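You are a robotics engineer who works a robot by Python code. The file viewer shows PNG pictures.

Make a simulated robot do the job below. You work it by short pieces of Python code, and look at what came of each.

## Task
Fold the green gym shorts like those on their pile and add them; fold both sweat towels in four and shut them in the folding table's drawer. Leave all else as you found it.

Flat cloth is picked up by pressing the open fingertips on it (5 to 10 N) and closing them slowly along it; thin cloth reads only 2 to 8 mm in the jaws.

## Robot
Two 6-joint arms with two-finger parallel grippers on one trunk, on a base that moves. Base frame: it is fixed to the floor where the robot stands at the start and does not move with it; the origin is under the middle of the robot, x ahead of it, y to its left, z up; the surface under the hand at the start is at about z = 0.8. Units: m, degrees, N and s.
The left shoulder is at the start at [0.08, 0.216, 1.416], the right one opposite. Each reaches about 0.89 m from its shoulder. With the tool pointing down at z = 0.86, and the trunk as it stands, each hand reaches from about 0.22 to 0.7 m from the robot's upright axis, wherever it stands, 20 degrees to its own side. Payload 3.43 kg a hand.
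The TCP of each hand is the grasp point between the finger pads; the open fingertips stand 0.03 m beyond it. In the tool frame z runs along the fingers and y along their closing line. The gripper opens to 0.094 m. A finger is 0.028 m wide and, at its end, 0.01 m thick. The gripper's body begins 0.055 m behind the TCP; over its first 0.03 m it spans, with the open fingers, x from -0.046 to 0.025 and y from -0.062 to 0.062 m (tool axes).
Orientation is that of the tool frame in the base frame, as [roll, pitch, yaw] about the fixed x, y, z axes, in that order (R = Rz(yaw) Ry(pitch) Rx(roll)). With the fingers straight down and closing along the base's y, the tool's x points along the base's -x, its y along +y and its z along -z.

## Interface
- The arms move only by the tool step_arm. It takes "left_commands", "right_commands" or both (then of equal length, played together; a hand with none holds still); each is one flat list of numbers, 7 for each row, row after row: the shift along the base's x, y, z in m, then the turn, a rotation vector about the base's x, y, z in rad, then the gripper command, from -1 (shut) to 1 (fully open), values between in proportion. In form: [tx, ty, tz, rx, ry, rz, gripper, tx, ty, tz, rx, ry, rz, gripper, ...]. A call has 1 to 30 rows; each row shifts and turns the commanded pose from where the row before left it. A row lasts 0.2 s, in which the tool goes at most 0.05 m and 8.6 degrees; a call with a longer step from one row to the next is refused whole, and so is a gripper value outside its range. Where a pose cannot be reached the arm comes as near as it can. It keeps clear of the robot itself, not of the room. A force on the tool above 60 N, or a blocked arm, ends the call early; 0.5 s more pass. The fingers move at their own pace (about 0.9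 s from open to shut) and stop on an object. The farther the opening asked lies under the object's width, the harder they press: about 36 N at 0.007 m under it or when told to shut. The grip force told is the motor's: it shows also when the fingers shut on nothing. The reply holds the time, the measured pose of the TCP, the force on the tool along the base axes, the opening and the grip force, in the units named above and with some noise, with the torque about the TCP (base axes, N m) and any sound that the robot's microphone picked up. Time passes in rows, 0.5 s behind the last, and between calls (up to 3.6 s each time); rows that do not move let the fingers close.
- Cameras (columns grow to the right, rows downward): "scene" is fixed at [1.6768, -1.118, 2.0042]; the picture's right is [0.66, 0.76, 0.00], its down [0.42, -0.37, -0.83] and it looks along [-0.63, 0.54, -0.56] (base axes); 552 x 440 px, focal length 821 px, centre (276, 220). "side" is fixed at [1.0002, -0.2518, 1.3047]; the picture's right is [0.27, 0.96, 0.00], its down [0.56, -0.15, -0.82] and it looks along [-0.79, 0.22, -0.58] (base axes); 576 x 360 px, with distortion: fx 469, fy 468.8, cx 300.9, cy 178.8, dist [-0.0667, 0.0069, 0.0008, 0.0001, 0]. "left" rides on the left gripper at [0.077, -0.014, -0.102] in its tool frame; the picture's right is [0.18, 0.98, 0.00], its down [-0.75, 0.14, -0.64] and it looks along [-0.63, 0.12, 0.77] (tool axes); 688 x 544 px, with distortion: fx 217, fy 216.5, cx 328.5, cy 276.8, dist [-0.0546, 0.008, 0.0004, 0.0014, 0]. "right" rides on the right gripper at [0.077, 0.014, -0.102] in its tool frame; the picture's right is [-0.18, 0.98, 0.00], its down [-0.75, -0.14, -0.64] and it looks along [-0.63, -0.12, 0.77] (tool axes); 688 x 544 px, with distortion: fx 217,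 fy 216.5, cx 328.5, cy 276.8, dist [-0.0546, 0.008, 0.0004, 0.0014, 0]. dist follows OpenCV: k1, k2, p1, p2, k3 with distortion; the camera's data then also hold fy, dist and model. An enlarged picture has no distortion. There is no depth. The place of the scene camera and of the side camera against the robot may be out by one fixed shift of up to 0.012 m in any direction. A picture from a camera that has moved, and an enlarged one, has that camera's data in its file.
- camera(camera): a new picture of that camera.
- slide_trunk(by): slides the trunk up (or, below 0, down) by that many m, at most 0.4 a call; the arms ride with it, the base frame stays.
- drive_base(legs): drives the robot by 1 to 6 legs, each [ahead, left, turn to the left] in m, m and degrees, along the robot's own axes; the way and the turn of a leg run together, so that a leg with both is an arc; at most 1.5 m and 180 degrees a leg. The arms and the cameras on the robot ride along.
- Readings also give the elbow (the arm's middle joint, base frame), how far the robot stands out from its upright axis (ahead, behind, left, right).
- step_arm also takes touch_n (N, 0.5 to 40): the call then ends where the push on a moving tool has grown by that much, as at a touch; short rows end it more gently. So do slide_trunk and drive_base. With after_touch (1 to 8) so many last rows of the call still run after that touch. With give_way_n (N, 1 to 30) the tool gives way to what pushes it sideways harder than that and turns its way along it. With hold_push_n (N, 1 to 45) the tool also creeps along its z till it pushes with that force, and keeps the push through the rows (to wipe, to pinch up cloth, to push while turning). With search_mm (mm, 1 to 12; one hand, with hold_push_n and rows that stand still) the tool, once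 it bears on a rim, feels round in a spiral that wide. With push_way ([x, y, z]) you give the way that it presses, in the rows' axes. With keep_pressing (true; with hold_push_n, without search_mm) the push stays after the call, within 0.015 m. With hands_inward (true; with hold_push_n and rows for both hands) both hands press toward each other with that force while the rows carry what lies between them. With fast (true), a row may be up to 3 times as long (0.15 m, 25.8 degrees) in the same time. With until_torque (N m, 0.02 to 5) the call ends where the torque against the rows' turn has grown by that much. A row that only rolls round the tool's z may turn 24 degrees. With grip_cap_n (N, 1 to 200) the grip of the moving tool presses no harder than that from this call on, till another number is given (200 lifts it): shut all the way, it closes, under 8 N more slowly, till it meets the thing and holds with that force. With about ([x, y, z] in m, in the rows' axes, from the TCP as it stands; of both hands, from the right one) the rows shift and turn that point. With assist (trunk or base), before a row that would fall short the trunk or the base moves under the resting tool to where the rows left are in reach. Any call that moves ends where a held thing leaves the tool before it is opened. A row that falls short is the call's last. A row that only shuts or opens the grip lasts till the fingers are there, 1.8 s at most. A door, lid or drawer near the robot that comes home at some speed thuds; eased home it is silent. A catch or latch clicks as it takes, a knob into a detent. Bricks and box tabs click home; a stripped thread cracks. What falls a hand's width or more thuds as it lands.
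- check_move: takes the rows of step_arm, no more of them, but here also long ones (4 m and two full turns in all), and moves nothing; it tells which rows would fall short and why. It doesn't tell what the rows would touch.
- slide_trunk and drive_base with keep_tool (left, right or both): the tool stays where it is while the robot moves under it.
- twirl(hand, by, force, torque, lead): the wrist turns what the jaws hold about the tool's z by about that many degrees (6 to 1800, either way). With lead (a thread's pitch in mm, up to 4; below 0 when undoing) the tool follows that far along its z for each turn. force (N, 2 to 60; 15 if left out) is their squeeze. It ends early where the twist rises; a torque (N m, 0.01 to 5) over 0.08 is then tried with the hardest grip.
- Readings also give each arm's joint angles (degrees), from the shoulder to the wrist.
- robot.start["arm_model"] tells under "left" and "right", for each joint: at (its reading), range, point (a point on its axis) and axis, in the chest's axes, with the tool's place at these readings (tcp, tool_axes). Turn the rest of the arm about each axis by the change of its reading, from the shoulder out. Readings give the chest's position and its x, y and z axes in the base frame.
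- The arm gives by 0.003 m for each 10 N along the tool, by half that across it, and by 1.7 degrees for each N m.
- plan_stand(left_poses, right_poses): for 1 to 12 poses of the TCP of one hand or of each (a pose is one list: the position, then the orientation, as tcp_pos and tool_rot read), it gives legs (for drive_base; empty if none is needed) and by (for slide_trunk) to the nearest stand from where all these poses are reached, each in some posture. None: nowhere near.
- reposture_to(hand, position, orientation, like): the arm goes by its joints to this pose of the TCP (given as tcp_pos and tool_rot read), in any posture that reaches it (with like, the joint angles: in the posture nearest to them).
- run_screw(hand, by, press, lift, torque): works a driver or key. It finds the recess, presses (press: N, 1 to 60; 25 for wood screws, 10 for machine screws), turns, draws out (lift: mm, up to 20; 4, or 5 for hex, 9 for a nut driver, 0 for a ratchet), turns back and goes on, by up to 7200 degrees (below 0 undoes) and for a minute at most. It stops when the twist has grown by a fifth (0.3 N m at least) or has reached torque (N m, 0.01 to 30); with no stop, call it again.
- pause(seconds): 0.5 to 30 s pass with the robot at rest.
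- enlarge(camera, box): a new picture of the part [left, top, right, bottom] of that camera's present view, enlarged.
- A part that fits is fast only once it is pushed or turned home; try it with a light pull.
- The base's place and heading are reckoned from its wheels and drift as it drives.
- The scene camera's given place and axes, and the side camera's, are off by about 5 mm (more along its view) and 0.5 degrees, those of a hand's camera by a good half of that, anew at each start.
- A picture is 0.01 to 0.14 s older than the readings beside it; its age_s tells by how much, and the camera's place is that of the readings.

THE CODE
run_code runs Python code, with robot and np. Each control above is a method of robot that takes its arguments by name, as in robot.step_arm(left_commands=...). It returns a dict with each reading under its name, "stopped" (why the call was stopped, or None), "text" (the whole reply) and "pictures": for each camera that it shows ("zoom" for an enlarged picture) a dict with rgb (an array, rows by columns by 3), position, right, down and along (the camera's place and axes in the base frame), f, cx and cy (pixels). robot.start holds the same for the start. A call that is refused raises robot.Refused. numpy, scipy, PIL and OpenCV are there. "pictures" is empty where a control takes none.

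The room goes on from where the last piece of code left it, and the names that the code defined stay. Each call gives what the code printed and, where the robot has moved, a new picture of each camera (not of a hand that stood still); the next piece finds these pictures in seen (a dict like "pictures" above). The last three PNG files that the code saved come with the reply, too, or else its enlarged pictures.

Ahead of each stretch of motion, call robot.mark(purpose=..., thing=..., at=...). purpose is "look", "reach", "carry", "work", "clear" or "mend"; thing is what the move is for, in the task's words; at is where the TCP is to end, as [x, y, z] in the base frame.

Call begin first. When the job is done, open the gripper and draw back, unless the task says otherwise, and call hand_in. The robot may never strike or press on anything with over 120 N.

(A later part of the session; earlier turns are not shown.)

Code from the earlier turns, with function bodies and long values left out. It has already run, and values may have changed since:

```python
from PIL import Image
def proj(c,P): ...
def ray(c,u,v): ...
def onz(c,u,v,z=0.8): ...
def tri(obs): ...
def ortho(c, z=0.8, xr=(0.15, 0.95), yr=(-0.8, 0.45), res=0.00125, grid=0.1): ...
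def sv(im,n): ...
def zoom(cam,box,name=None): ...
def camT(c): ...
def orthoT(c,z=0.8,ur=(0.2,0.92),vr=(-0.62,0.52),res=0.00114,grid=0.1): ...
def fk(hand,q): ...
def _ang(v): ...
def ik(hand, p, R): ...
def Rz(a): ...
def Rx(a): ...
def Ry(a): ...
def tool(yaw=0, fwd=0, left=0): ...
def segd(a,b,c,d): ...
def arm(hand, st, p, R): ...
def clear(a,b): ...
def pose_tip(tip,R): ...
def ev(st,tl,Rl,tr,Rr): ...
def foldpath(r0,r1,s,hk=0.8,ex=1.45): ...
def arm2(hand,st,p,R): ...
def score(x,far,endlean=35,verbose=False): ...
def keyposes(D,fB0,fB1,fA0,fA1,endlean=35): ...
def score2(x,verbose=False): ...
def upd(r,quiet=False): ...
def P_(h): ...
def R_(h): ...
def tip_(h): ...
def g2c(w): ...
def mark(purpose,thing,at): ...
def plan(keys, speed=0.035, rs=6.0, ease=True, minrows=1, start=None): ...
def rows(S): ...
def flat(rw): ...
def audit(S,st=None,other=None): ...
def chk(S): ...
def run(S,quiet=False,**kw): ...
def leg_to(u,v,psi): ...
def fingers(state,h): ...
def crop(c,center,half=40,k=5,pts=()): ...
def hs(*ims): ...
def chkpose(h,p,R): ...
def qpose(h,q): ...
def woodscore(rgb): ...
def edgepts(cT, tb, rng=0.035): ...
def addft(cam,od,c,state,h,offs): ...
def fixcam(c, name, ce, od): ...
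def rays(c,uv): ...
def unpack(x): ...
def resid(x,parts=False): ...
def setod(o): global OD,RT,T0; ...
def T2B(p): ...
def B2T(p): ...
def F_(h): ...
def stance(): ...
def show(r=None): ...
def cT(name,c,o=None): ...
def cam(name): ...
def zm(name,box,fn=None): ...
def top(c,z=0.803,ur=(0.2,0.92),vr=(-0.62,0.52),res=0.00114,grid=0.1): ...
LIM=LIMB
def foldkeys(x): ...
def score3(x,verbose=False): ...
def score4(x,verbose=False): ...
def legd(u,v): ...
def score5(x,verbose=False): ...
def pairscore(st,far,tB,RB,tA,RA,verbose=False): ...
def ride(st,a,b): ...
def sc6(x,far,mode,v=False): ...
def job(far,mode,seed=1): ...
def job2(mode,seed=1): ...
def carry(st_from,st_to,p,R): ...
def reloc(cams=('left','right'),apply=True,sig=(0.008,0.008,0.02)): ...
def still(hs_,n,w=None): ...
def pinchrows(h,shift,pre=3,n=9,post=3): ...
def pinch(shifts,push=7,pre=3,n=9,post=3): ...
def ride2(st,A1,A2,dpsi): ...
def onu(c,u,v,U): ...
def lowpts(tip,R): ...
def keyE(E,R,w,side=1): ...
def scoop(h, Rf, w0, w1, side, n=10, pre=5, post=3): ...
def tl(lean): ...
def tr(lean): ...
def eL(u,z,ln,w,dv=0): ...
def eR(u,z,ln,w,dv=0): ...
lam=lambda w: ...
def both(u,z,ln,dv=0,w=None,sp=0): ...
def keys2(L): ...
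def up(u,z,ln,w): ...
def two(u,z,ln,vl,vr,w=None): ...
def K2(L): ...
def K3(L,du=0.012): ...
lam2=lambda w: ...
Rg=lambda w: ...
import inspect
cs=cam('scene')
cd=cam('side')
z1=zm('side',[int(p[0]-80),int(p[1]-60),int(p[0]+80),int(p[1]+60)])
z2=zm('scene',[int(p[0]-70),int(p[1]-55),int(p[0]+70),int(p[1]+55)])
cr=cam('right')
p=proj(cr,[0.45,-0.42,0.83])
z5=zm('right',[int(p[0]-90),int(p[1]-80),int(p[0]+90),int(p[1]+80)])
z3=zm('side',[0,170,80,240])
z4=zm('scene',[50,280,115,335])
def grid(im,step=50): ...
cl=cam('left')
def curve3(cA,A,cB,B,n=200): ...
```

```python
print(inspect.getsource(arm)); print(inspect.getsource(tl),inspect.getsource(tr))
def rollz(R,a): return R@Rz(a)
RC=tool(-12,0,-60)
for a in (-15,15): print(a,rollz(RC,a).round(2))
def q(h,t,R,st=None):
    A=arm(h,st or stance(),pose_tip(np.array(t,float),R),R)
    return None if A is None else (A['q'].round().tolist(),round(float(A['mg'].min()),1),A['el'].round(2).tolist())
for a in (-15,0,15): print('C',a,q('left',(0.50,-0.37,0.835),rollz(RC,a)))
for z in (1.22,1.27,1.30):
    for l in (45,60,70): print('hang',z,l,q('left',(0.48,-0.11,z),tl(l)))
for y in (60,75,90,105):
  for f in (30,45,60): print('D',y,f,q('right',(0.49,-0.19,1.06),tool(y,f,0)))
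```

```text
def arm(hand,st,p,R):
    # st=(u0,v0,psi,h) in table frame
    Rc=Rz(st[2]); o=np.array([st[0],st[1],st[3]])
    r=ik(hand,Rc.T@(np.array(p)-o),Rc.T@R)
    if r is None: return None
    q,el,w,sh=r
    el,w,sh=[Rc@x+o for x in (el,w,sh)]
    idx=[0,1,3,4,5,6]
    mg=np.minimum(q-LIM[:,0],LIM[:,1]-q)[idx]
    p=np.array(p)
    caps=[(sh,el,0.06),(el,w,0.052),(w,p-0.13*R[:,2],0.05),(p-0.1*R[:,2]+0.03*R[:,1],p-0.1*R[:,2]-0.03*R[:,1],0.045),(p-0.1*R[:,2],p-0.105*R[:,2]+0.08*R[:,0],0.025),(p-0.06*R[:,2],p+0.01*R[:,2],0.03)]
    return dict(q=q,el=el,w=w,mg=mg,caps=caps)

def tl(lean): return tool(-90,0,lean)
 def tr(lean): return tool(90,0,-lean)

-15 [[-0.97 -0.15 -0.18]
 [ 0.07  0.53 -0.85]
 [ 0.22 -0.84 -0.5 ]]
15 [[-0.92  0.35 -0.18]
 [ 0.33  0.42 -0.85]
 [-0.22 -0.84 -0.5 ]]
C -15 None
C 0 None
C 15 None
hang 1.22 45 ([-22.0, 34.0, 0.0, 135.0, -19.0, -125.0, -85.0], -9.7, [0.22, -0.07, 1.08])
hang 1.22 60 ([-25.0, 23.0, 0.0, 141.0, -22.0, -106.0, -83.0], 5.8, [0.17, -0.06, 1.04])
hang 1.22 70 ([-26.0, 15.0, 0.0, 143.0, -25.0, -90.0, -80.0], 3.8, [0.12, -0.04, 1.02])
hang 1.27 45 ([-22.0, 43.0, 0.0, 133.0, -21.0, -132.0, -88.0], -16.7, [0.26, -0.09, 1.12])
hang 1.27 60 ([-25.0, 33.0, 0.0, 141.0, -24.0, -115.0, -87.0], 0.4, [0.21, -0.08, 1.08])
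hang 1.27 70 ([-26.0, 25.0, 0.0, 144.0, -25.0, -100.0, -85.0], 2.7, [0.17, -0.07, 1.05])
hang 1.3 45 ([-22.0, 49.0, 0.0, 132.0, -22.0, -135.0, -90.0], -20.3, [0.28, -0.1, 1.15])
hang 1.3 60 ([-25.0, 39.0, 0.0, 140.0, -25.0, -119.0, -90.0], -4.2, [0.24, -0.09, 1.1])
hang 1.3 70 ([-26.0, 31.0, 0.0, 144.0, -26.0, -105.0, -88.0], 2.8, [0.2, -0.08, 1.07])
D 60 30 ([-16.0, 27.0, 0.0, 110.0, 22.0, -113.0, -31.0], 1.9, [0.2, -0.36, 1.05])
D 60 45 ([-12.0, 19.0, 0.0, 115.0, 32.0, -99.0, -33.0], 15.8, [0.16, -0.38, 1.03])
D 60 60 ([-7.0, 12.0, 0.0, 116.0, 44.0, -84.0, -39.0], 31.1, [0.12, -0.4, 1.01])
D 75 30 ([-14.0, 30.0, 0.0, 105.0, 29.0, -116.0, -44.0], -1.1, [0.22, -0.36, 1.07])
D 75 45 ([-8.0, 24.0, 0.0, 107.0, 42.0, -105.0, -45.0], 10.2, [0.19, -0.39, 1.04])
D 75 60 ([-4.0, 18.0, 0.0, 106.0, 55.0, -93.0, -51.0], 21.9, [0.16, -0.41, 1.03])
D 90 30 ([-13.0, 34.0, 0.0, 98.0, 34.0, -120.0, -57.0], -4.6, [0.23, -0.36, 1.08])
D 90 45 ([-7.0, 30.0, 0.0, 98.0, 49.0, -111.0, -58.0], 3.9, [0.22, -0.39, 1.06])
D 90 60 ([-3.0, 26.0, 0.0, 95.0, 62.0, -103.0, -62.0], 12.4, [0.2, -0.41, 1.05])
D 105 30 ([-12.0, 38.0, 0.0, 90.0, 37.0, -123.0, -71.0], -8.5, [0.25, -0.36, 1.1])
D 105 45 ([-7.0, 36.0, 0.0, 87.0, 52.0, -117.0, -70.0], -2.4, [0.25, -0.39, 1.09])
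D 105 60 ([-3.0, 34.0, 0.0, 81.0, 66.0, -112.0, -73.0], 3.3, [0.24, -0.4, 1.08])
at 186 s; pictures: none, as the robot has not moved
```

```python
print(LIM)
for st in [stance(),(-0.073,-0.201,0.1,1.30),(-0.073,-0.27,0.1,1.36),(-0.073,-0.201,-15,1.36)]:
  for yaw in (-12,0,15,30):
    print(np.round(st,2),yaw,[q('left',(0.50,-0.37,0.835),rollz(tool(yaw,0,-l),-15),st) for l in (50,60)])
```

```text
[[ -55.  107.]
 [ -66.  124.]
 [   0.    0.]
 [   2.  147.]
 [-164.  164.]
 [-115.  115.]
 [-172.  172.]]
[-0.07 -0.2   0.11  1.36] -12 [([-22.0, 47.0, 0.0, 21.0, 54.0, -69.0, 3.0], 18.9, [0.28, -0.09, 1.14]), None]
[-0.07 -0.2   0.11  1.36] 0 [([-23.0, 33.0, 0.0, 48.0, 50.0, -67.0, 22.0], 32.3, [0.22, -0.07, 1.08]), ([-20.0, 34.0, 0.0, 39.0, 64.0, -65.0, 10.0], 34.7, [0.22, -0.07, 1.08])]
[-0.07 -0.2   0.11  1.36] 15 [([-25.0, 24.0, 0.0, 63.0, 44.0, -58.0, 41.0], 29.6, [0.17, -0.06, 1.04]), ([-23.0, 22.0, 0.0, 59.0, 59.0, -53.0, 27.0], 31.7, [0.16, -0.05, 1.04])]
[-0.07 -0.2   0.11  1.36] 30 [([-30.0, 18.0, 0.0, 71.0, 31.0, -48.0, 62.0], 25.3, [0.13, -0.06, 1.03]), ([-28.0, 15.0, 0.0, 69.0, 47.0, -39.0, 48.0], 26.8, [0.12, -0.05, 1.02])]
[-0.07 -0.2   0.1   1.3 ] -12 [([-22.0, 39.0, 0.0, 48.0, 50.0, -81.0, 19.0], 33.4, [0.24, -0.08, 1.04]), ([-19.0, 40.0, 0.0, 39.0, 61.0, -79.0, 9.0], 35.8, [0.25, -0.07, 1.05])]
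[-0.07 -0.2   0.1   1.3 ] 0 [([-23.0, 30.0, 0.0, 63.0, 47.0, -75.0, 32.0], 32.4, [0.21, -0.07, 1.01]), ([-20.0, 29.0, 0.0, 58.0, 59.0, -71.0, 23.0], 34.7, [0.2, -0.06, 1.0])]
[-0.07 -0.2   0.1   1.3 ] 15 [([-25.0, 23.0, 0.0, 75.0, 40.0, -66.0, 49.0], 29.6, [0.16, -0.06, 0.98]), ([-23.0, 20.0, 0.0, 73.0, 52.0, -59.0, 39.0], 31.8, [0.15, -0.05, 0.97])]
[-0.07 -0.2   0.1   1.3 ] 30 [([-30.0, 18.0, 0.0, 83.0, 27.0, -58.0, 69.0], 25.3, [0.13, -0.06, 0.97]), ([-28.0, 14.0, 0.0, 82.0, 39.0, -47.0, 59.0], 26.9, [0.12, -0.04, 0.96])]
[-0.07 -0.27  0.1   1.36] -12 [([-15.0, 37.0, 0.0, 40.0, 51.0, -80.0, 7.0], 35.4, [0.25, -0.12, 1.09]), ([-12.0, 45.0, 0.0, 17.0, 63.0, -76.0, -9.0], 15.0, [0.28, -0.11, 1.13])]
[-0.07 -0.27  0.1   1.36] 0 [([-15.0, 27.0, 0.0, 57.0, 50.0, -74.0, 20.0], 39.5, [0.2, -0.11, 1.06]), ([-13.0, 28.0, 0.0, 49.0, 62.0, -73.0, 10.0], 42.1, [0.21, -0.1, 1.06])]
[-0.07 -0.27  0.1   1.36] 15 [([-18.0, 19.0, 0.0, 70.0, 45.0, -65.0, 36.0], 37.3, [0.15, -0.1, 1.03]), ([-15.0, 18.0, 0.0, 66.0, 59.0, -61.0, 25.0], 39.8, [0.15, -0.09, 1.03])]
[-0.07 -0.27  0.1   1.36] 30 [([-22.0, 13.0, 0.0, 79.0, 36.0, -54.0, 55.0], 33.3, [0.11, -0.1, 1.01]), ([-20.0, 10.0, 0.0, 76.0, 51.0, -46.0, 42.0], 35.3, [0.1, -0.09, 1.01])]
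[ -0.07  -0.2  -15.     1.36] -12 [([-6.0, 27.0, 0.0, 57.0, 50.0, -80.0, 16.0], 35.4, [0.25, -0.08, 1.05]), ([-3.0, 29.0, 0.0, 48.0, 62.0, -78.0, 7.0], 36.7, [0.26, -0.08, 1.06])]
[ -0.07  -0.2  -15.     1.36] 0 [([-7.0, 20.0, 0.0, 69.0, 48.0, -72.0, 28.0], 42.7, [0.21, -0.07, 1.03]), ([-4.0, 20.0, 0.0, 63.0, 61.0, -70.0, 18.0], 45.4, [0.21, -0.06, 1.03])]
[ -0.07  -0.2  -15.     1.36] 15 [([-10.0, 13.0, 0.0, 79.0, 42.0, -62.0, 44.0], 45.1, [0.16, -0.06, 1.01]), ([-7.0, 11.0, 0.0, 75.0, 56.0, -56.0, 32.0], 47.5, [0.16, -0.05, 1.01])]
[ -0.07  -0.2  -15.     1.36] 30 [([-15.0, 8.0, 0.0, 86.0, 30.0, -51.0, 65.0], 40.2, [0.13, -0.06, 1.01]), ([-13.0, 5.0, 0.0, 83.0, 44.0, -41.0, 51.0], 41.9, [0.12, -0.05, 1.0])]
at 186 s; pictures: none, as the robot has not moved
```

```python
RC=rollz(tool(-3,0,-58),-15); print(RC.round(2))
kl=[((0.495,0.06,0.915),tool(-1,2,-14),0.048),((0.50,-0.16,0.895),rollz(tool(-2,0,-44),-10),0.045),keyE((0.503,-0.315,0.834),RC,0.045,1)]
kr=[((0.345,-0.39,0.96),tool(42,18,-10),0.045),((0.385,-0.45,1.02),tool(54,30,-3),0.045),((0.41,-0.48,1.05),tool(60,40,0),0.045)]
S=plan({'left':kl,'right':kr},speed=0.04,rs=6.5)
print(audit(S)); chk(S); print(q('left',*keyE((0.503,-0.375,0.83),RC,0.045,1)[:2]))
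```

```text
[[-0.97 -0.23 -0.04]
 [-0.09  0.52 -0.85]
 [ 0.22 -0.82 -0.53]]
rows 13 unreach [] margin (-9.6, 'right', 12, 'joint', 4) clear (0.231, 13) elbow z 1.0 max dq 8
False
check: right hand would fall short: row 5, 6, 7, 8, 9, 10, 12 (row 5: joint 5 at its end (1 is at the shoulder); short by 0.011 m and 2.0 degrees; the last pose is in reach with the trunk moved by 0.1 m; with assist the robot looks for a place from which the rows are in reach)
([-22.0, 40.0, 0.0, 33.0, 62.0, -65.0, 9.0], 30.9, [0.25, -0.08, 1.1])
at 186 s; pictures: scene, side
```

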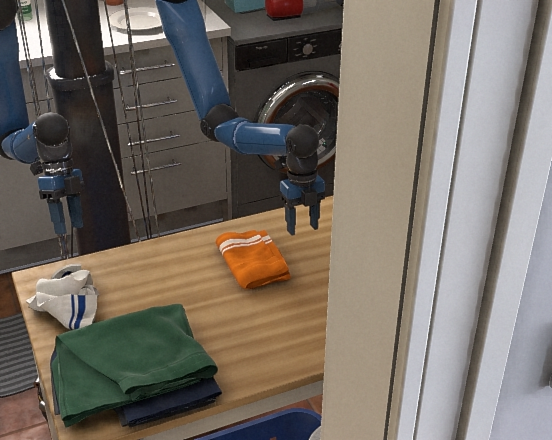

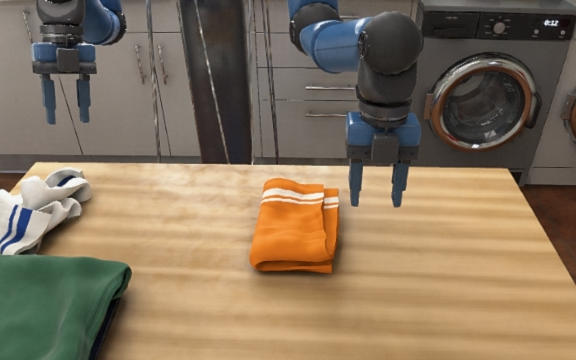

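```python
kr=[((0.35,-0.385,0.95),tool(38,24,-12),0.045),((0.39,-0.425,0.985),tool(47,42,-8),0.045),((0.42,-0.45,1.01),tool(55,54,-4),0.045)]
S=plan({'left':kl,'right':kr},speed=0.04,rs=6.5)
if audit(S):
    mark('reach','white sweat towel, first corner',S['left'][-1][0]); r=run(S)
```

```text
rows 13 unreach [] margin (0.5, 'left', 3, 'joint', 4) clear (0.182, 13) elbow z 1.0 max dq 8
left joints allow a turn about the tool's z of: [180.0, -160.0] | right joints allow a turn about the tool's z of: [230.0, -100.0]
  left tip [ 0.5077 -0.3277  0.852 ] z [-0.04 -0.85 -0.53] w 0.0444 gF 0.0 F [4.1 0.1 4.9] q [-16.  32.   0.  47.  60. -73.  12.]
  right tip [ 0.4198 -0.4498  1.0103] z [ 0.5   0.64 -0.59] w 0.0435 gF 0.0 F [-0.7 -0.6  0. ] q [  32.    4.    0.  120.   56. -105.  -63.]
  stance [-0.073 -0.201  0.108  1.36 ] t 189.4
at 189 s; pictures: scene, right, left, side
```

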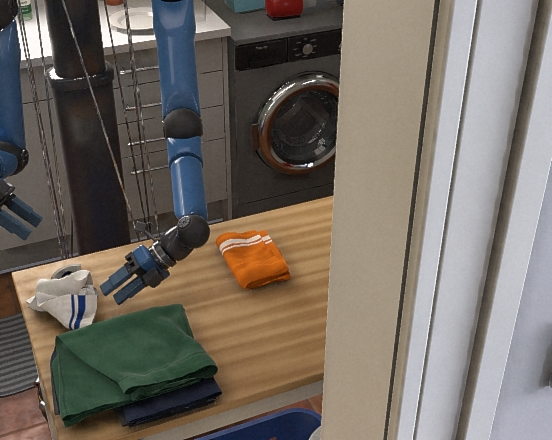

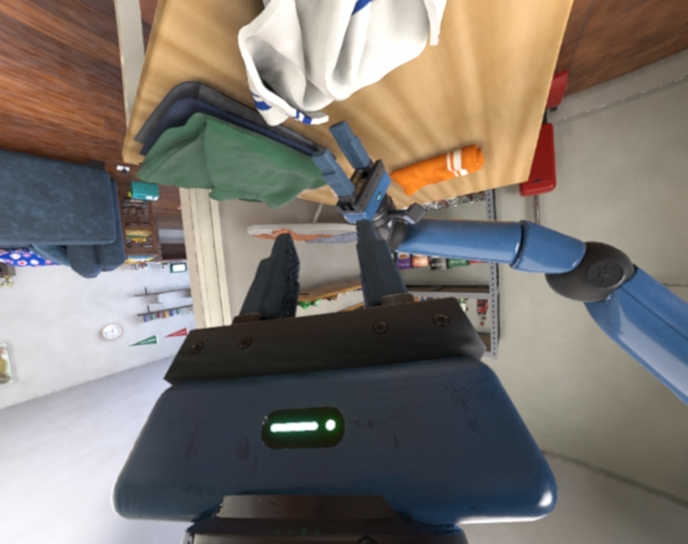

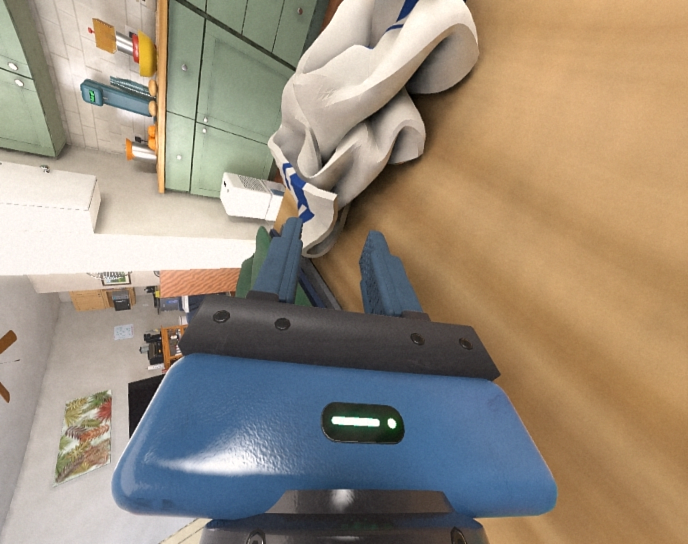

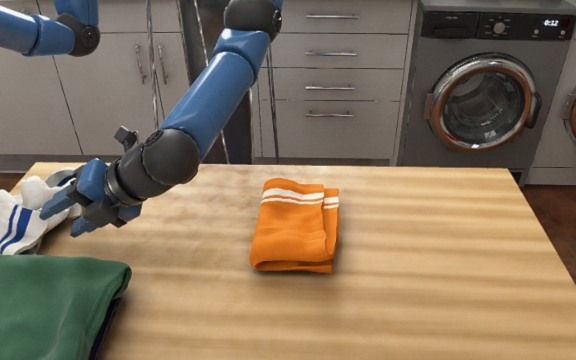

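```python
zl=zm('left',[260,140,410,280]); zr=zm('right',[240,60,400,200]); zs=zm('scene',[60,250,170,335])
sv(grid(zl['rgb']),'a.png'); sv(grid(zr['rgb']),'b.png'); sv(zs['rgb'],'c.png')
for P in [(0.4868,-0.3505,0.8496),(0.5069,-0.3566,0.8363),(0.5258,-0.3646,0.8331),(0.4908,-0.3759,0.8599)]: print(proj(zl,P).round(),proj(zr,P).round())
```

```text
[315. 239.] [371. 256.]
[311. 319.] [314. 238.]
[273. 370.] [261. 246.]
[207. 186.] [313. 261.]
at 189 s; pictures: a.png, b.png, c.png
```

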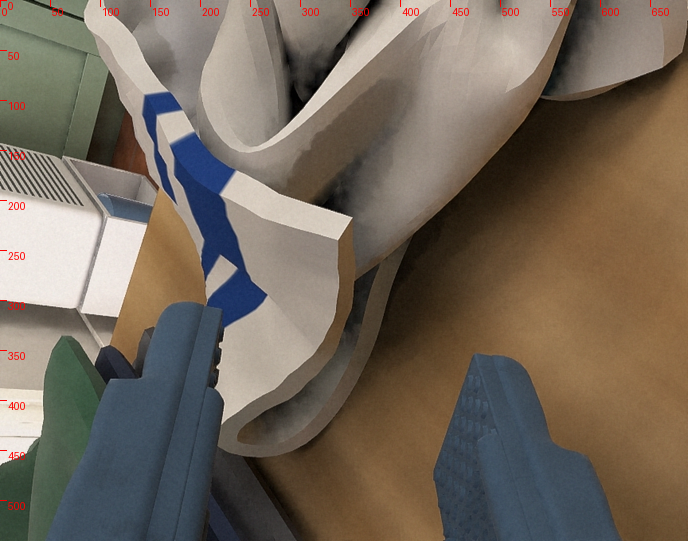

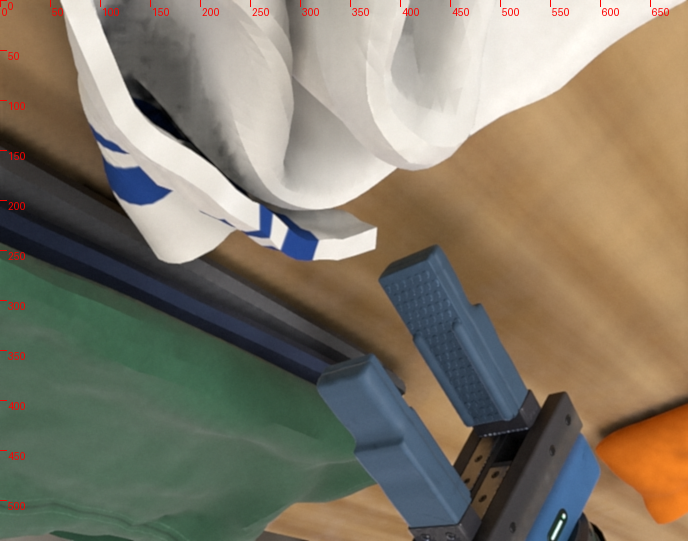

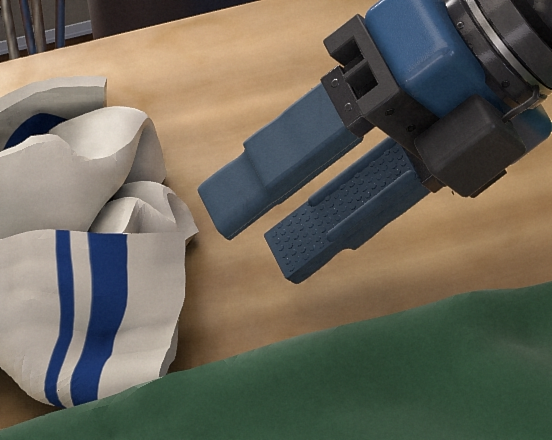

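```python
print(tri([(zl,338,238),(zr,376,250)]),tri([(zl,222,196),(zr,316,258)]),tri([(zl,250,150),(zr,320,208)]),onz(zl,410,235,0.8),onz(zl,370,350,0.803))
E=np.array([0.502,-0.367,0.8255])
ks=[keyE((0.5025,-0.342,0.826),RC,0.044,1),keyE(E,RC,0.044,1)]
S=plan({'left':ks},speed=0.015)
L=S['left']
for w in np.linspace(0.044,0.006,8)[1:]:
    t,R,_=keyE(E,RC,w,1); L.append((pose_tip(t,R),R,w))
L+=[(L[-1][0],L[-1][1],0.0)]*3
if audit(S):
    mark('reach','white sweat towel, first corner',L[-1][0]); r=run(S)
    zl=zm('left',[260,140,410,280]); zr=zm('right',[240,60,400,200]); zs=zm('scene',[40,250,150,335])
    sv(hs(zl['rgb'],zr['rgb'],zs['rgb']),'a.png')
```

```text
(array([ 0.48538366, -0.34840375,  0.8466921 ]), [0.0006841521615279702, 0.0006841521615280942]) (array([ 0.49132647, -0.37349819,  0.85752457]), [0.00017476471470311285, 0.00017476471470295114]) (array([ 0.48247742, -0.38004973,  0.85020079]), [0.0004699965625581425, 0.00046999656255823885]) [ 0.49049275 -0.37643061  0.8       ] [ 0.51891364 -0.36736165  0.803     ]
rows 15 unreach [] margin (28.3, 'left', 15, 'joint', 2) clear (0.151, 5) elbow z 1.07 max dq 4
left joints allow a turn about the tool's z of: [170.0, -160.0]
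  left tip [ 0.5026 -0.3682  0.8285] z [-0.05 -0.85 -0.53] w 0.0 gF 28.2 F [1.4 0.1 5.2] q [-20.  38.   0.  31.  63. -66.   6.]
  right tip [ 0.4198 -0.4498  1.0102] z [ 0.5   0.64 -0.59] w 0.0435 gF 0.2 F [-0.3 -0.5 -0.1] q [  32.    4.    0.  120.   56. -105.  -63.]
  stance [-0.073 -0.201  0.108  1.36 ] t 193.0
at 193 s; pictures: scene, left, side, a.png
```

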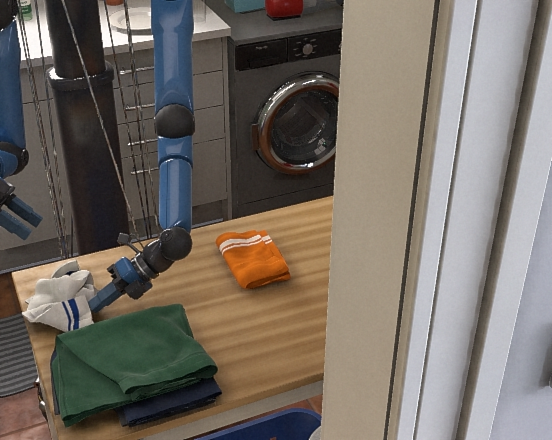

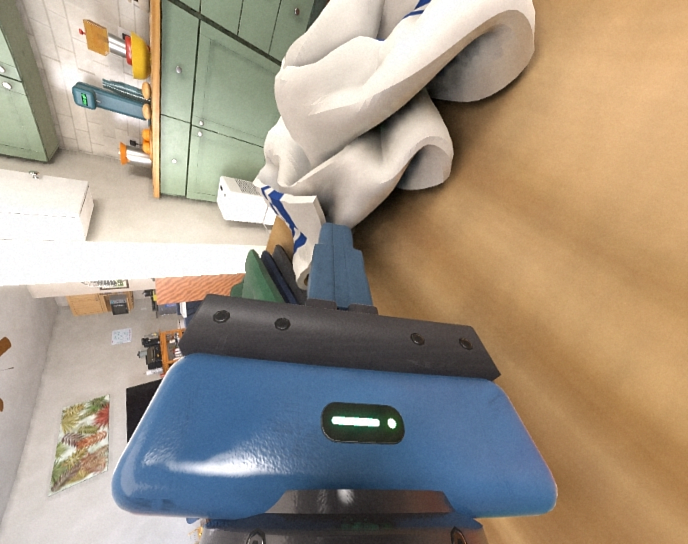

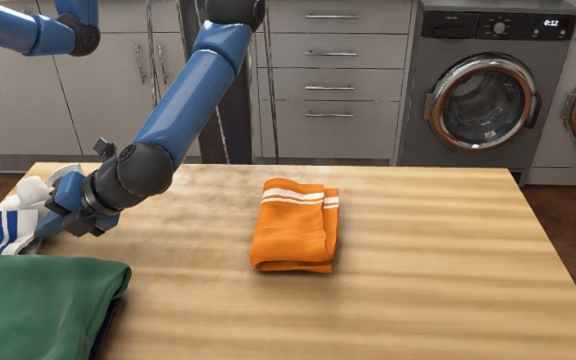

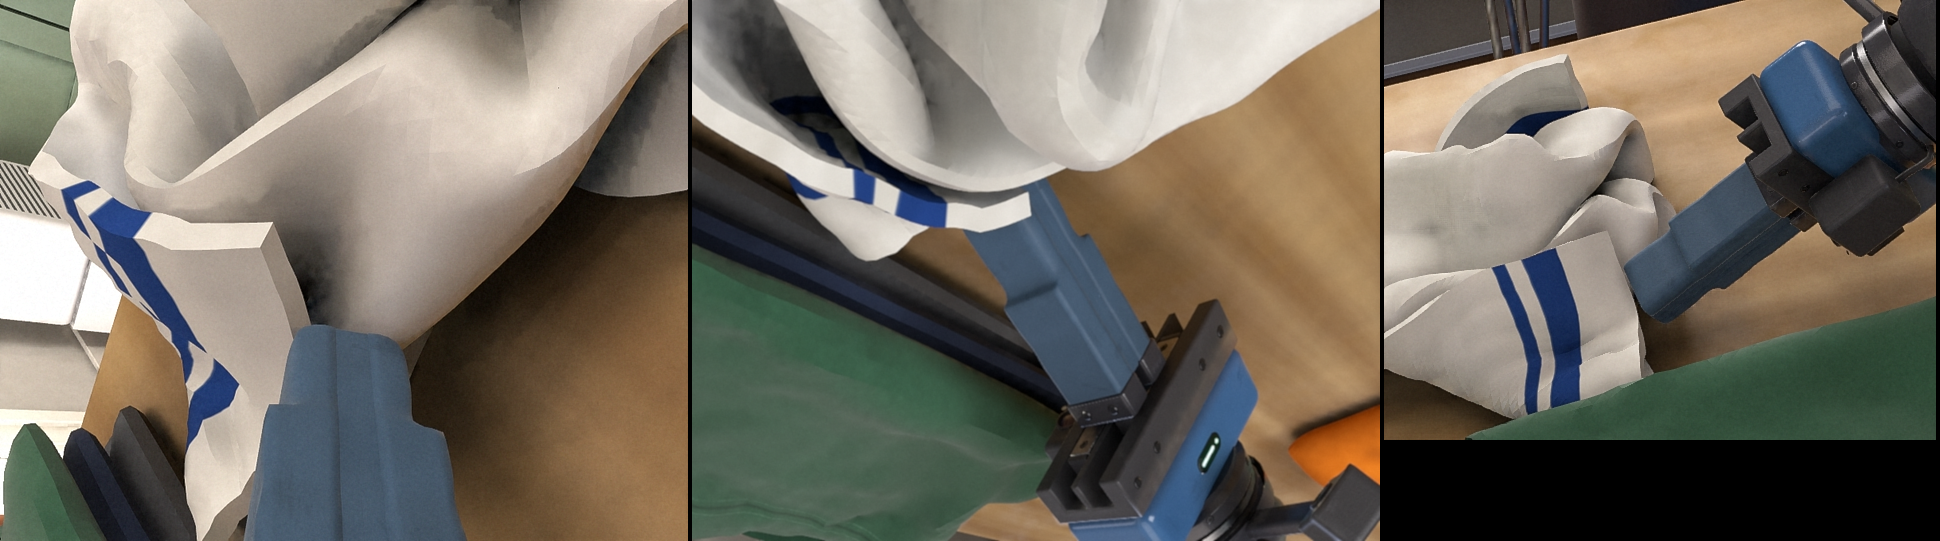

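```python
zl=zm('left',[240,150,380,280]); zr=zm('right',[230,50,380,170]); zs=zm('scene',[10,255,110,335]); zd=zm('side',[0,170,90,260])
sv(hs(grid(zl['rgb']),grid(zr['rgb'])),'a.png'); sv(hs(grid(zs['rgb']),grid(zd['rgb'])),'b.png'); sv(cam('right')['rgb'],'c.png')
```

```text
at 193 s; pictures: a.png, b.png, c.png
```

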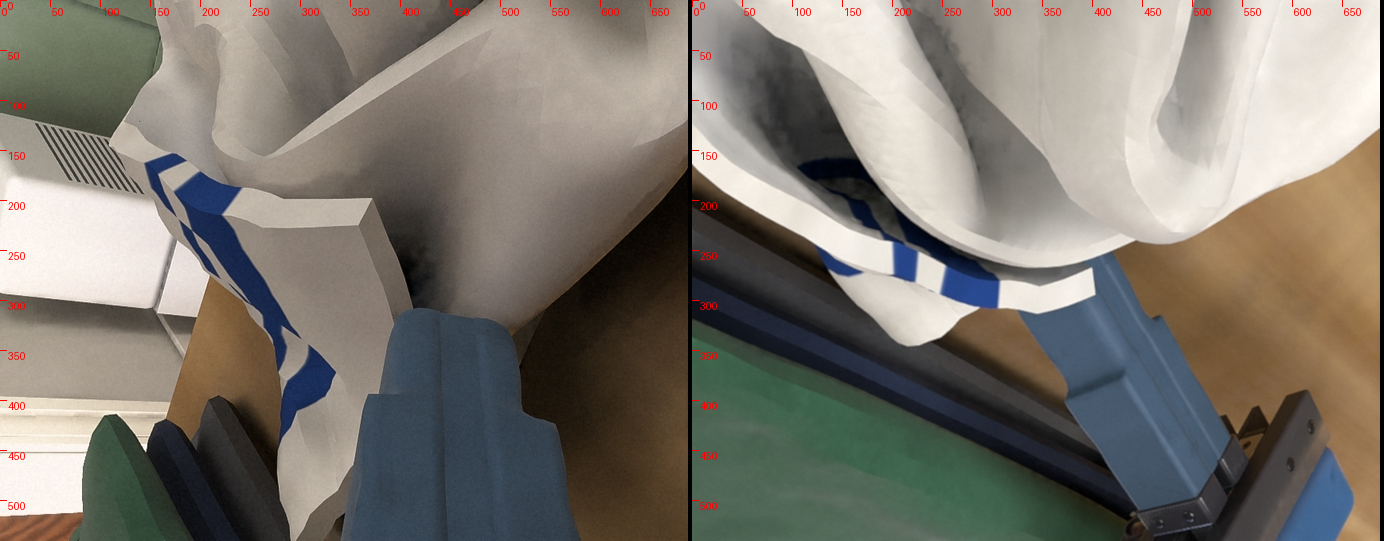

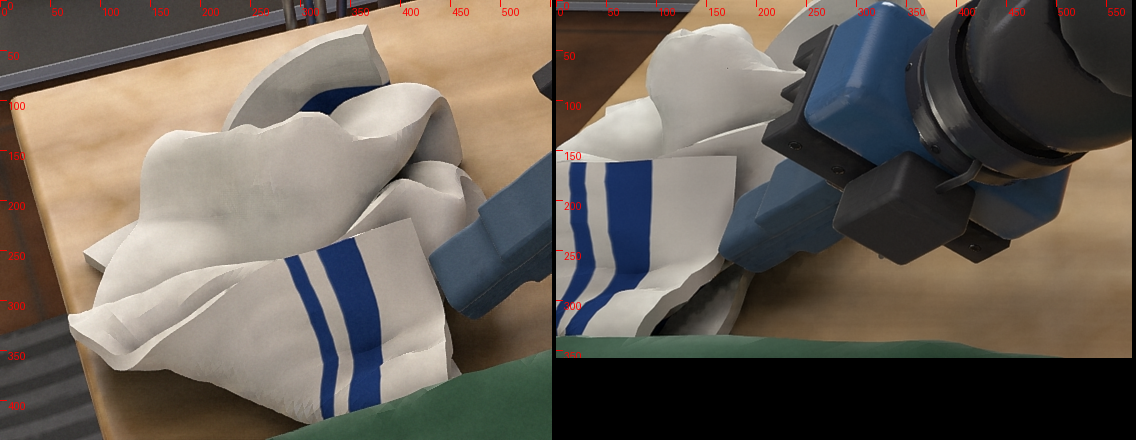

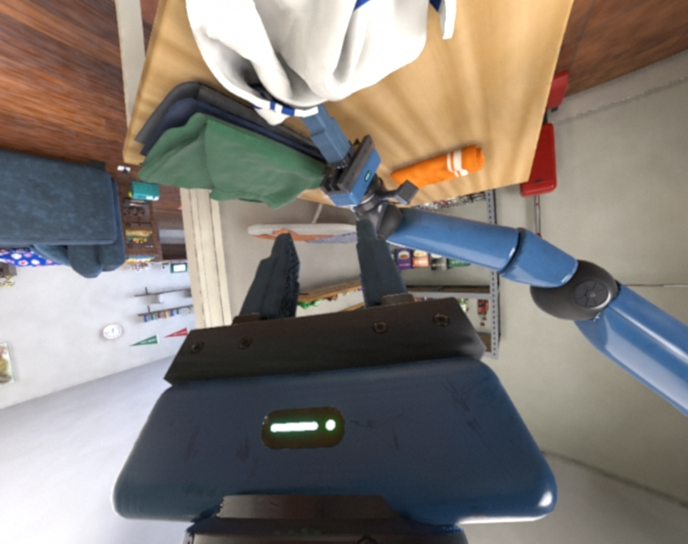

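```python
print('C',tri([(zl,359,224),(zr,402,295),(zs,410,220),(zd,180,156)]))
print('C lr',tri([(zl,359,224),(zr,402,295)]), tri([(zl,372,198),(zr,400,267)]))
print('stripe',tri([(zl,222,215),(zr,306,307),(zs,355,237),(zd,94,160)]))
print('stripe in',tri([(zl,145,165),(zr,202,275),(zs,284,257),(zd,12,162)]))
curve3(zd,[(179,190),(176,220),(165,255),(140,278),(110,290),(90,310)],zs,[(410,220),(430,270),(443,310),(445,345),(447,378)])
curve3(zd,[(94,200),(95,240),(92,270),(70,290),(48,315)],zs,[(355,237),(375,280),(381,310),(381,345),(380,400)])
print('fold rim'); curve3(zl,[(270,157),(330,120),(400,70)],zr,[(150,150),(200,215),(270,255),(350,266),(440,243)])
```

```text
C (array([ 0.4784956 , -0.37574073,  0.85125439]), [0.0020496423335043205, 0.00044801360602691597, 0.000911526784517561, 0.0024158495039280905])
C lr (array([ 0.47910829, -0.3745288 ,  0.85014383]), [0.000775430123393876, 0.0007754301233939309]) (array([ 0.47599957, -0.37833953,  0.84658023]), [0.00045232837281010527, 0.0004523283728102278])
stripe (array([ 0.49144483, -0.40020187,  0.85954892]), [0.0019498400967131917, 0.00012193272784911628, 0.0006099494523947822, 0.0025407813355775963])
stripe in (array([ 0.49670637, -0.42877125,  0.86227083]), [0.0024289910583778357, 6.115574776135179e-05, 0.0003915781323808325, 0.002602437091446703])
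(179, 190) [ 0.4882 -0.3749  0.8444] 0.0 [420. 244.]
(176, 220) [ 0.4979 -0.3737  0.8371] 0.0001 [431. 272.]
(165, 255) [ 0.5116 -0.3735  0.8307] 0.0 [441. 305.]
(140, 278) [ 0.5258 -0.3757  0.8317] 0.0 [444. 326.]
(110, 290) [ 0.5394 -0.378   0.8381] 0.0 [444. 336.]
(90, 310) [ 0.55   -0.3801  0.8379] 0.0 [446. 354.]
(94, 200) [ 0.5043 -0.3978  0.8525] 0.0 [369. 268.]
(95, 240) [ 0.5133 -0.3972  0.8398] 0.0001 [380. 306.]
(92, 270) [ 0.5187 -0.3995  0.8288] 0.0 [381. 337.]
(70, 290) [ 0.5299 -0.4021  0.8286] 0.0 [381. 356.]
(48, 315) [ 0.5414 -0.4052  0.8263] 0.0001 [380. 381.]
fold rim
(270, 157) [ 0.48   -0.3977  0.8536] 0.0001 [340. 265.]
(330, 120) [ 0.469  -0.3876  0.8519] 0.0001 [397. 254.]
(400, 70) [ 0.459  -0.3802  0.8497] 0.0016 [440. 243.]
at 193 s; pictures: none, as the robot has not moved
```

```python
cl=cam('left'); cr=cam('right'); cs=cam('scene'); cd=cam('side')
A0=np.array([0.357,-0.358,0.842]); print([proj(c,A0).round() for c in (cl,cr,cs,cd)])
zsA=zm('scene',[40,255,100,300]); zrA=zm('right',[340,0,480,100]); zlA=zm('left',[330,0,560,140])
sv(grid(zsA['rgb']),'a.png'); sv(hs(grid(zrA['rgb']),grid(zlA['rgb'])),'b.png'); sv(grid(z3['rgb']),'c.png')
print([proj(c,A0).round() for c in (zsA,zrA,zlA,z3,z5)])
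```

```text
[array([ 508., -127.]), array([435.,  40.]), array([ 80., 265.]), array([ 81., 172.])]
[array([372., 107.]), array([457., 221.]), array([ 521., -346.]), array([460.,  13.]), array([587., 207.])]
at 193 s; pictures: a.png, b.png, c.png
```

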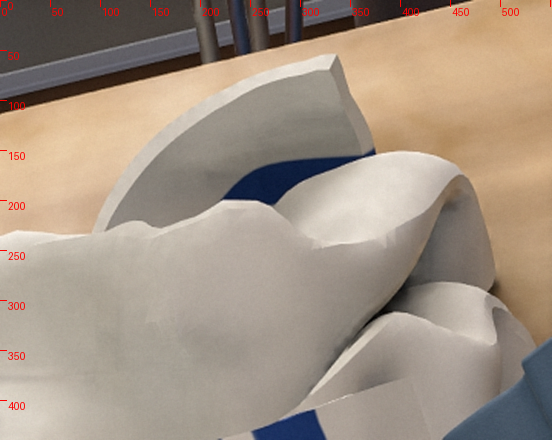

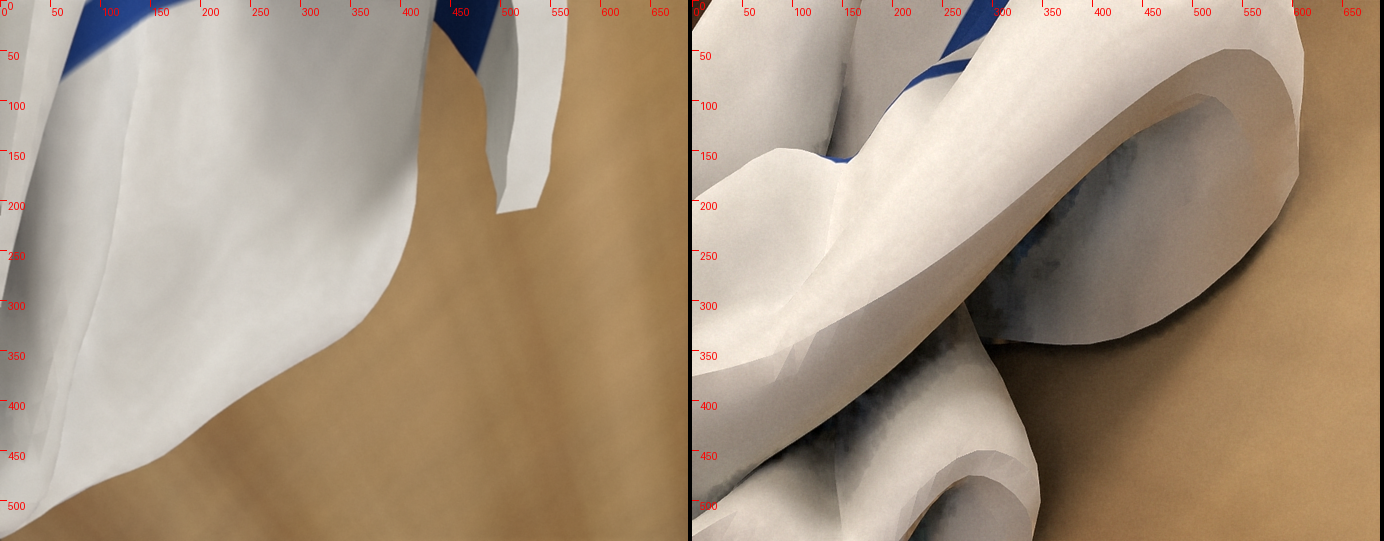

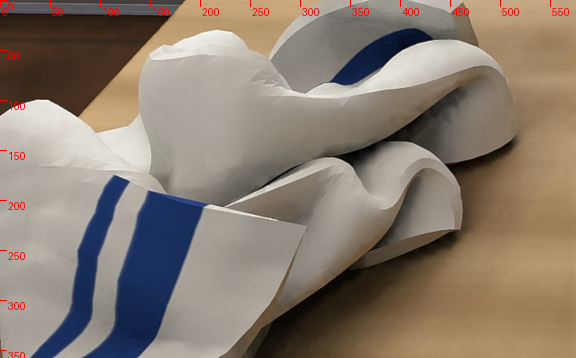

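```python
zdA=zm('side',[35,152,105,196]); sv(grid(zdA['rgb']),'a.png')
print('A inner',tri([(zsA,330,70),(zrA,497,213)]),'outer',tri([(zsA,336,54),(zrA,536,207)]),'stripe',tri([(zsA,368,153),(zrA,478,75)]))
zrB=zm('right',[170,0,480,200]); sv(grid(zrB['rgb']),'b.png')
```

```text
A inner (array([ 0.34977861, -0.36564557,  0.85141143]), [0.0002628250294515184, 0.0002628250294514997]) outer (array([ 0.34470018, -0.36285868,  0.85220298]), [0.0003256754863769604, 0.0003256754863771128]) stripe (array([ 0.35219357, -0.3602983 ,  0.82432185]), [0.00035893658612876886, 0.0003589365861286943])
at 193 s; pictures: a.png, b.png
```

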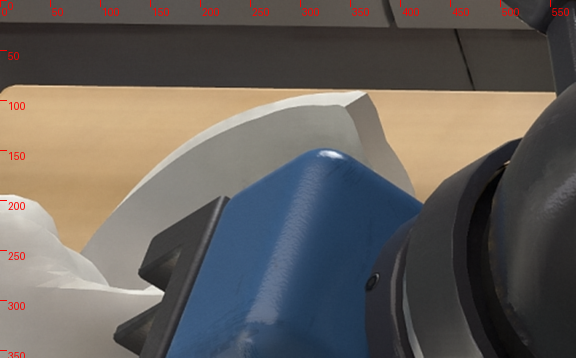

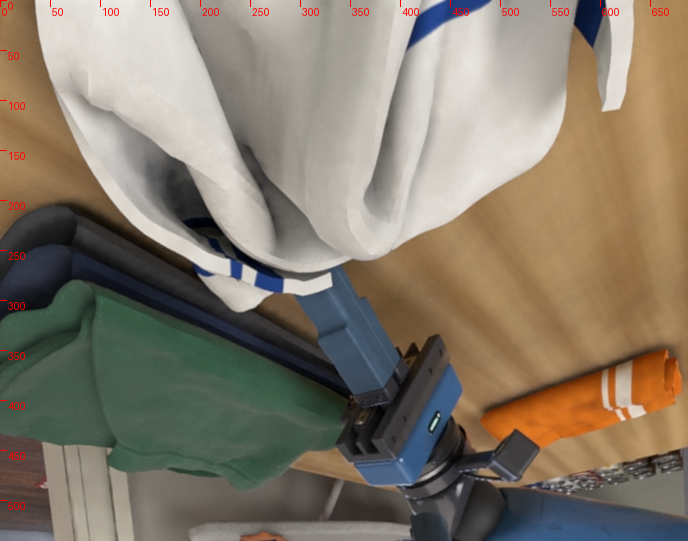

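```python
print(tri([(zdA,345,106),(zsA,330,70)]))
curve3(zdA,[(300,107),(260,115),(220,131),(180,155),(140,190)],zsA,[(330,70),(290,75),(250,88),(200,113),(150,155),(105,228)])
curve3(zrA,[(506,170),(514,100),(519,50),(512,2)],zsA,[(330,70),(290,75),(250,88),(200,113),(150,155),(105,228)])
print('next fold'); print(tri([(zsA,460,175),(zlA,540,50)]))
for yaw in (-90,-100,-110,-120):
    for l in (-10,0,15): print(yaw,l,q('left',(0.342,-0.381,0.828),tool(yaw,0,l)))
```

```text
(array([ 0.35115332, -0.36598632,  0.85332948]), [0.0009414578976193369, 0.0009414578976192323])
(300, 107) [ 0.3513 -0.376   0.8539] 0.0002 [290.  75.]
(260, 115) [ 0.348  -0.3879  0.8496] 0.0 [242.  92.]
(220, 131) [ 0.3452 -0.4004  0.8431] 0.0 [193. 119.]
(180, 155) [ 0.3465 -0.411   0.8371] 0.0 [156. 150.]
(140, 190) [ 0.3517 -0.4199  0.8307] 0.0 [128. 191.]
(506, 170) [ 0.3474 -0.3698  0.85  ] 0.0 [313.  72.]
(514, 100) [ 0.3446 -0.3781  0.8485] 0.0 [279.  79.]
(519, 50) [ 0.343  -0.3828  0.8468] 0.0 [259.  85.]
(512, 2) [ 0.3428 -0.3887  0.8454] 0.0001 [237.  95.]
next fold
(array([ 0.3761611 , -0.34090339,  0.8275904 ]), [0.0012275871136718452, 0.0012275871136720007])
-90 -10 ([-47.0, 33.0, 0.0, 61.0, 7.0, -101.0, -43.0], 8.4, [0.16, -0.15, 1.07])
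-90 0 ([-50.0, 27.0, 0.0, 71.0, -0.0, -98.0, -40.0], 5.2, [0.14, -0.14, 1.05])
-90 15 ([-55.0, 21.0, 0.0, 80.0, -12.0, -92.0, -36.0], -0.4, [0.1, -0.12, 1.03])
-100 -10 ([-47.0, 34.0, 0.0, 59.0, 6.0, -101.0, -52.0], 7.9, [0.16, -0.15, 1.08])
-100 0 ([-50.0, 27.0, 0.0, 71.0, -0.0, -98.0, -50.0], 5.2, [0.14, -0.14, 1.05])
-100 15 ([-55.0, 19.0, 0.0, 82.0, -10.0, -90.0, -47.0], 0.4, [0.1, -0.11, 1.03])
-110 -10 ([-48.0, 35.0, 0.0, 58.0, 5.0, -101.0, -62.0], 7.2, [0.17, -0.16, 1.08])
-110 0 ([-50.0, 27.0, 0.0, 71.0, -0.0, -98.0, -60.0], 5.2, [0.14, -0.14, 1.05])
-110 15 ([-54.0, 18.0, 0.0, 83.0, -8.0, -89.0, -57.0], 1.5, [0.1, -0.1, 1.03])
-120 -10 ([-48.0, 35.0, 0.0, 57.0, 3.0, -102.0, -71.0], 6.6, [0.17, -0.16, 1.08])
-120 0 ([-50.0, 27.0, 0.0, 71.0, -0.0, -98.0, -70.0], 5.2, [0.14, -0.14, 1.05])
-120 15 ([-52.0, 17.0, 0.0, 85.0, -6.0, -88.0, -68.0], 2.6, [0.09, -0.1, 1.03])
at 193 s; pictures: none, as the robot has not moved
```

```python
RA=tool(-104,0,-4)
kl=[((0.502,-0.345,0.842),RC,0.008),((0.475,-0.315,0.895),rollz(tool(-22,0,-42),-4),0.022),((0.40,-0.335,0.915),tool(-66,4,-18),0.032),((0.3455,-0.381,0.882),RA,0.034)]
kr=[((0.42,-0.46,1.01),None,None),((0.425,-0.49,1.005),tool(55,55,-4),None),((0.43,-0.525,1.0),tool(55,57,-4),None),((0.43,-0.535,1.0),tool(55,58,-4),None)]
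S=plan({'left':kl,'right':kr},speed=0.035,rs=7)
print(audit(S)); print(q('left',(0.342,-0.381,0.827),RA))
```

```text
rows 20 unreach [] margin (1.7, 'left', 15, 'joint', 4) clear (0.087, 20) elbow z 1.0 max dq 9
True
([-49.0, 30.0, 0.0, 66.0, 2.0, -99.0, -55.0], 6.2, [0.15, -0.14, 1.06])
at 193 s; pictures: none, as the robot has not moved
```

```python
mark('mend','white sweat towel, upright corner',S['left'][-1][0]); r=run(S)
zl=zm('left',[260,130,430,280]); zsA=zm('scene',[35,235,115,300]); zdA=zm('side',[30,140,130,210])
sv(grid(zl['rgb']),'a.png'); sv(hs(grid(zsA['rgb']),grid(zdA['rgb'])),'b.png')
```

```text
left joints allow a turn about the tool's z of: [110.0, -220.0] | right joints allow a turn about the tool's z of: [240.0, -90.0]
  left tip [ 0.3452 -0.3812  0.8818] z [-0.07  0.01 -1.  ] w 0.0347 gF 0.0 F [ 0.9 -1.1  0.8] q [ -48.   31.    0.   75.    3. -109.  -55.]
  right tip [ 0.4298 -0.5351  0.9995] z [ 0.51  0.68 -0.53] w 0.0435 gF 0.1 F [-0.4  1.   1.2] q [  42.   12.    0.  105.   63. -108.  -74.]
  stance [-0.073 -0.201  0.108  1.36 ] t 197.4
at 197 s; pictures: scene, right, left, side, a.png, b.png
```

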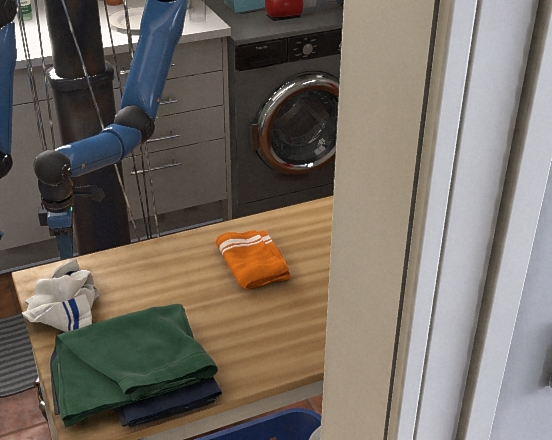

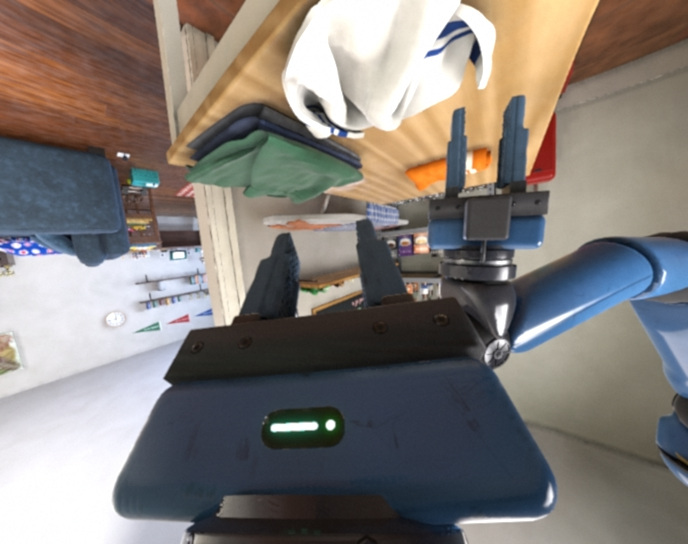

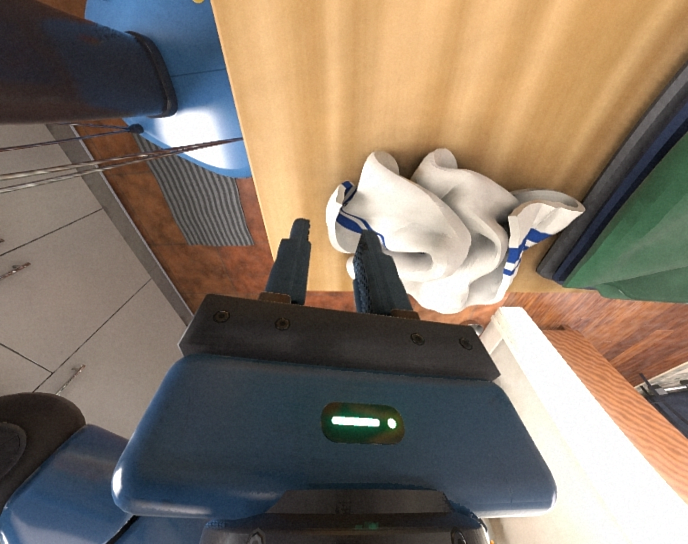

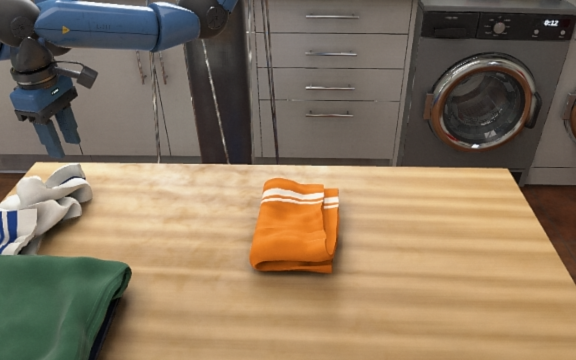

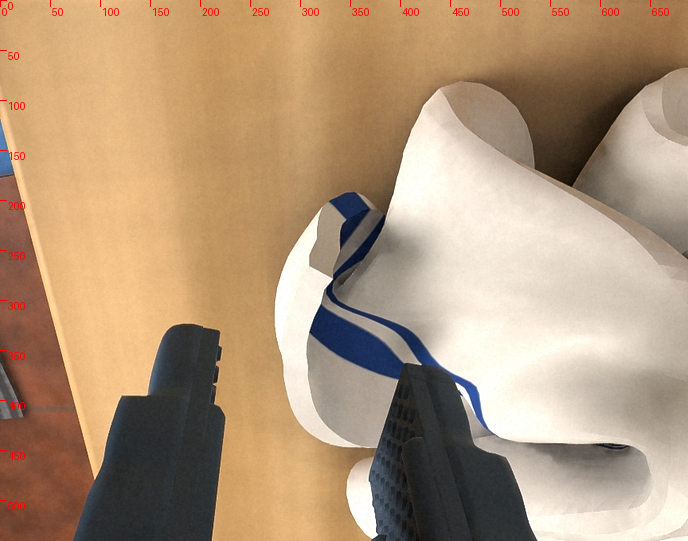

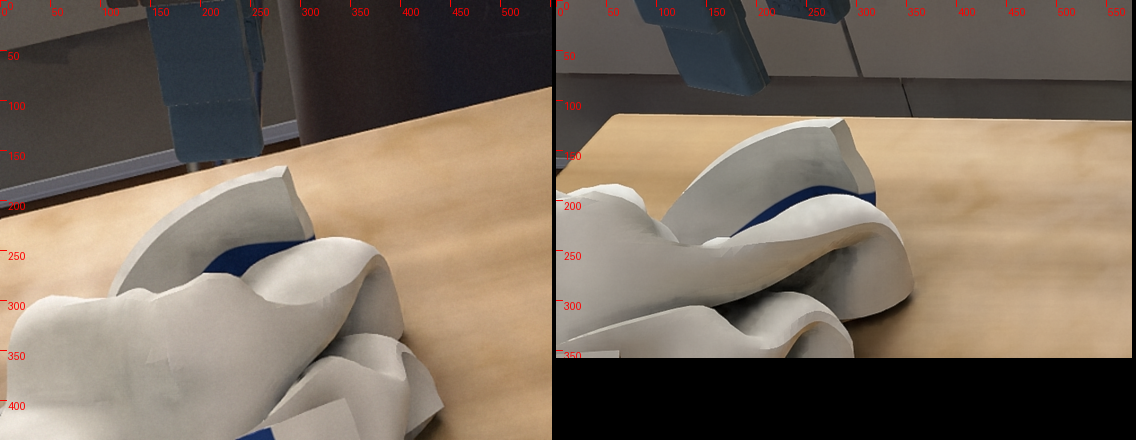

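```python
zr=zm('right',[410,0,530,110])
from PIL import ImageDraw
def fing(c,t,R,w,im=None,col=(255,0,0)):
    I=Image.fromarray(c['rgb'].copy() if im is None else im); d=ImageDraw.Draw(I); t=np.array(t)
    for s in(-1,1):
        P=[t+s*(w/2+b)*R[:,1]+a*R[:,0] for a,b in[(-.014,0),(.014,0),(.014,.01),(-.014,.01),(-.014,0)]]
        d.line([tuple(p) for p in proj(c,np.array(P))],fill=col)
        for a in(-.014,.014):
            p=t+s*(w/2)*R[:,1]+a*R[:,0]; d.line([tuple(x) for x in proj(c,np.array([p,p-0.03*R[:,2]]))],fill=col)
    return np.array(I)
tA=(0.3415,-0.381,0.827)
sv(hs(fing(zl,tA,RA,0.032),grid(fing(zr,tA,RA,0.032))),'a.png'); sv(hs(fing(zsA,tA,RA,0.032),fing(zdA,tA,RA,0.032)),'b.png')
print(tri([(zl,333,277),(zsA,281,177)]),tri([(zl,309,267),(zsA,287,165)]))
```

```text
(array([ 0.35375679, -0.36488347,  0.85319109]), [0.0018511395247318683, 0.0018511395247321077]) (array([ 0.34872874, -0.36188853,  0.85407308]), [0.0015372649308963053, 0.0015372649308963487])
at 197 s; pictures: a.png, b.png
```

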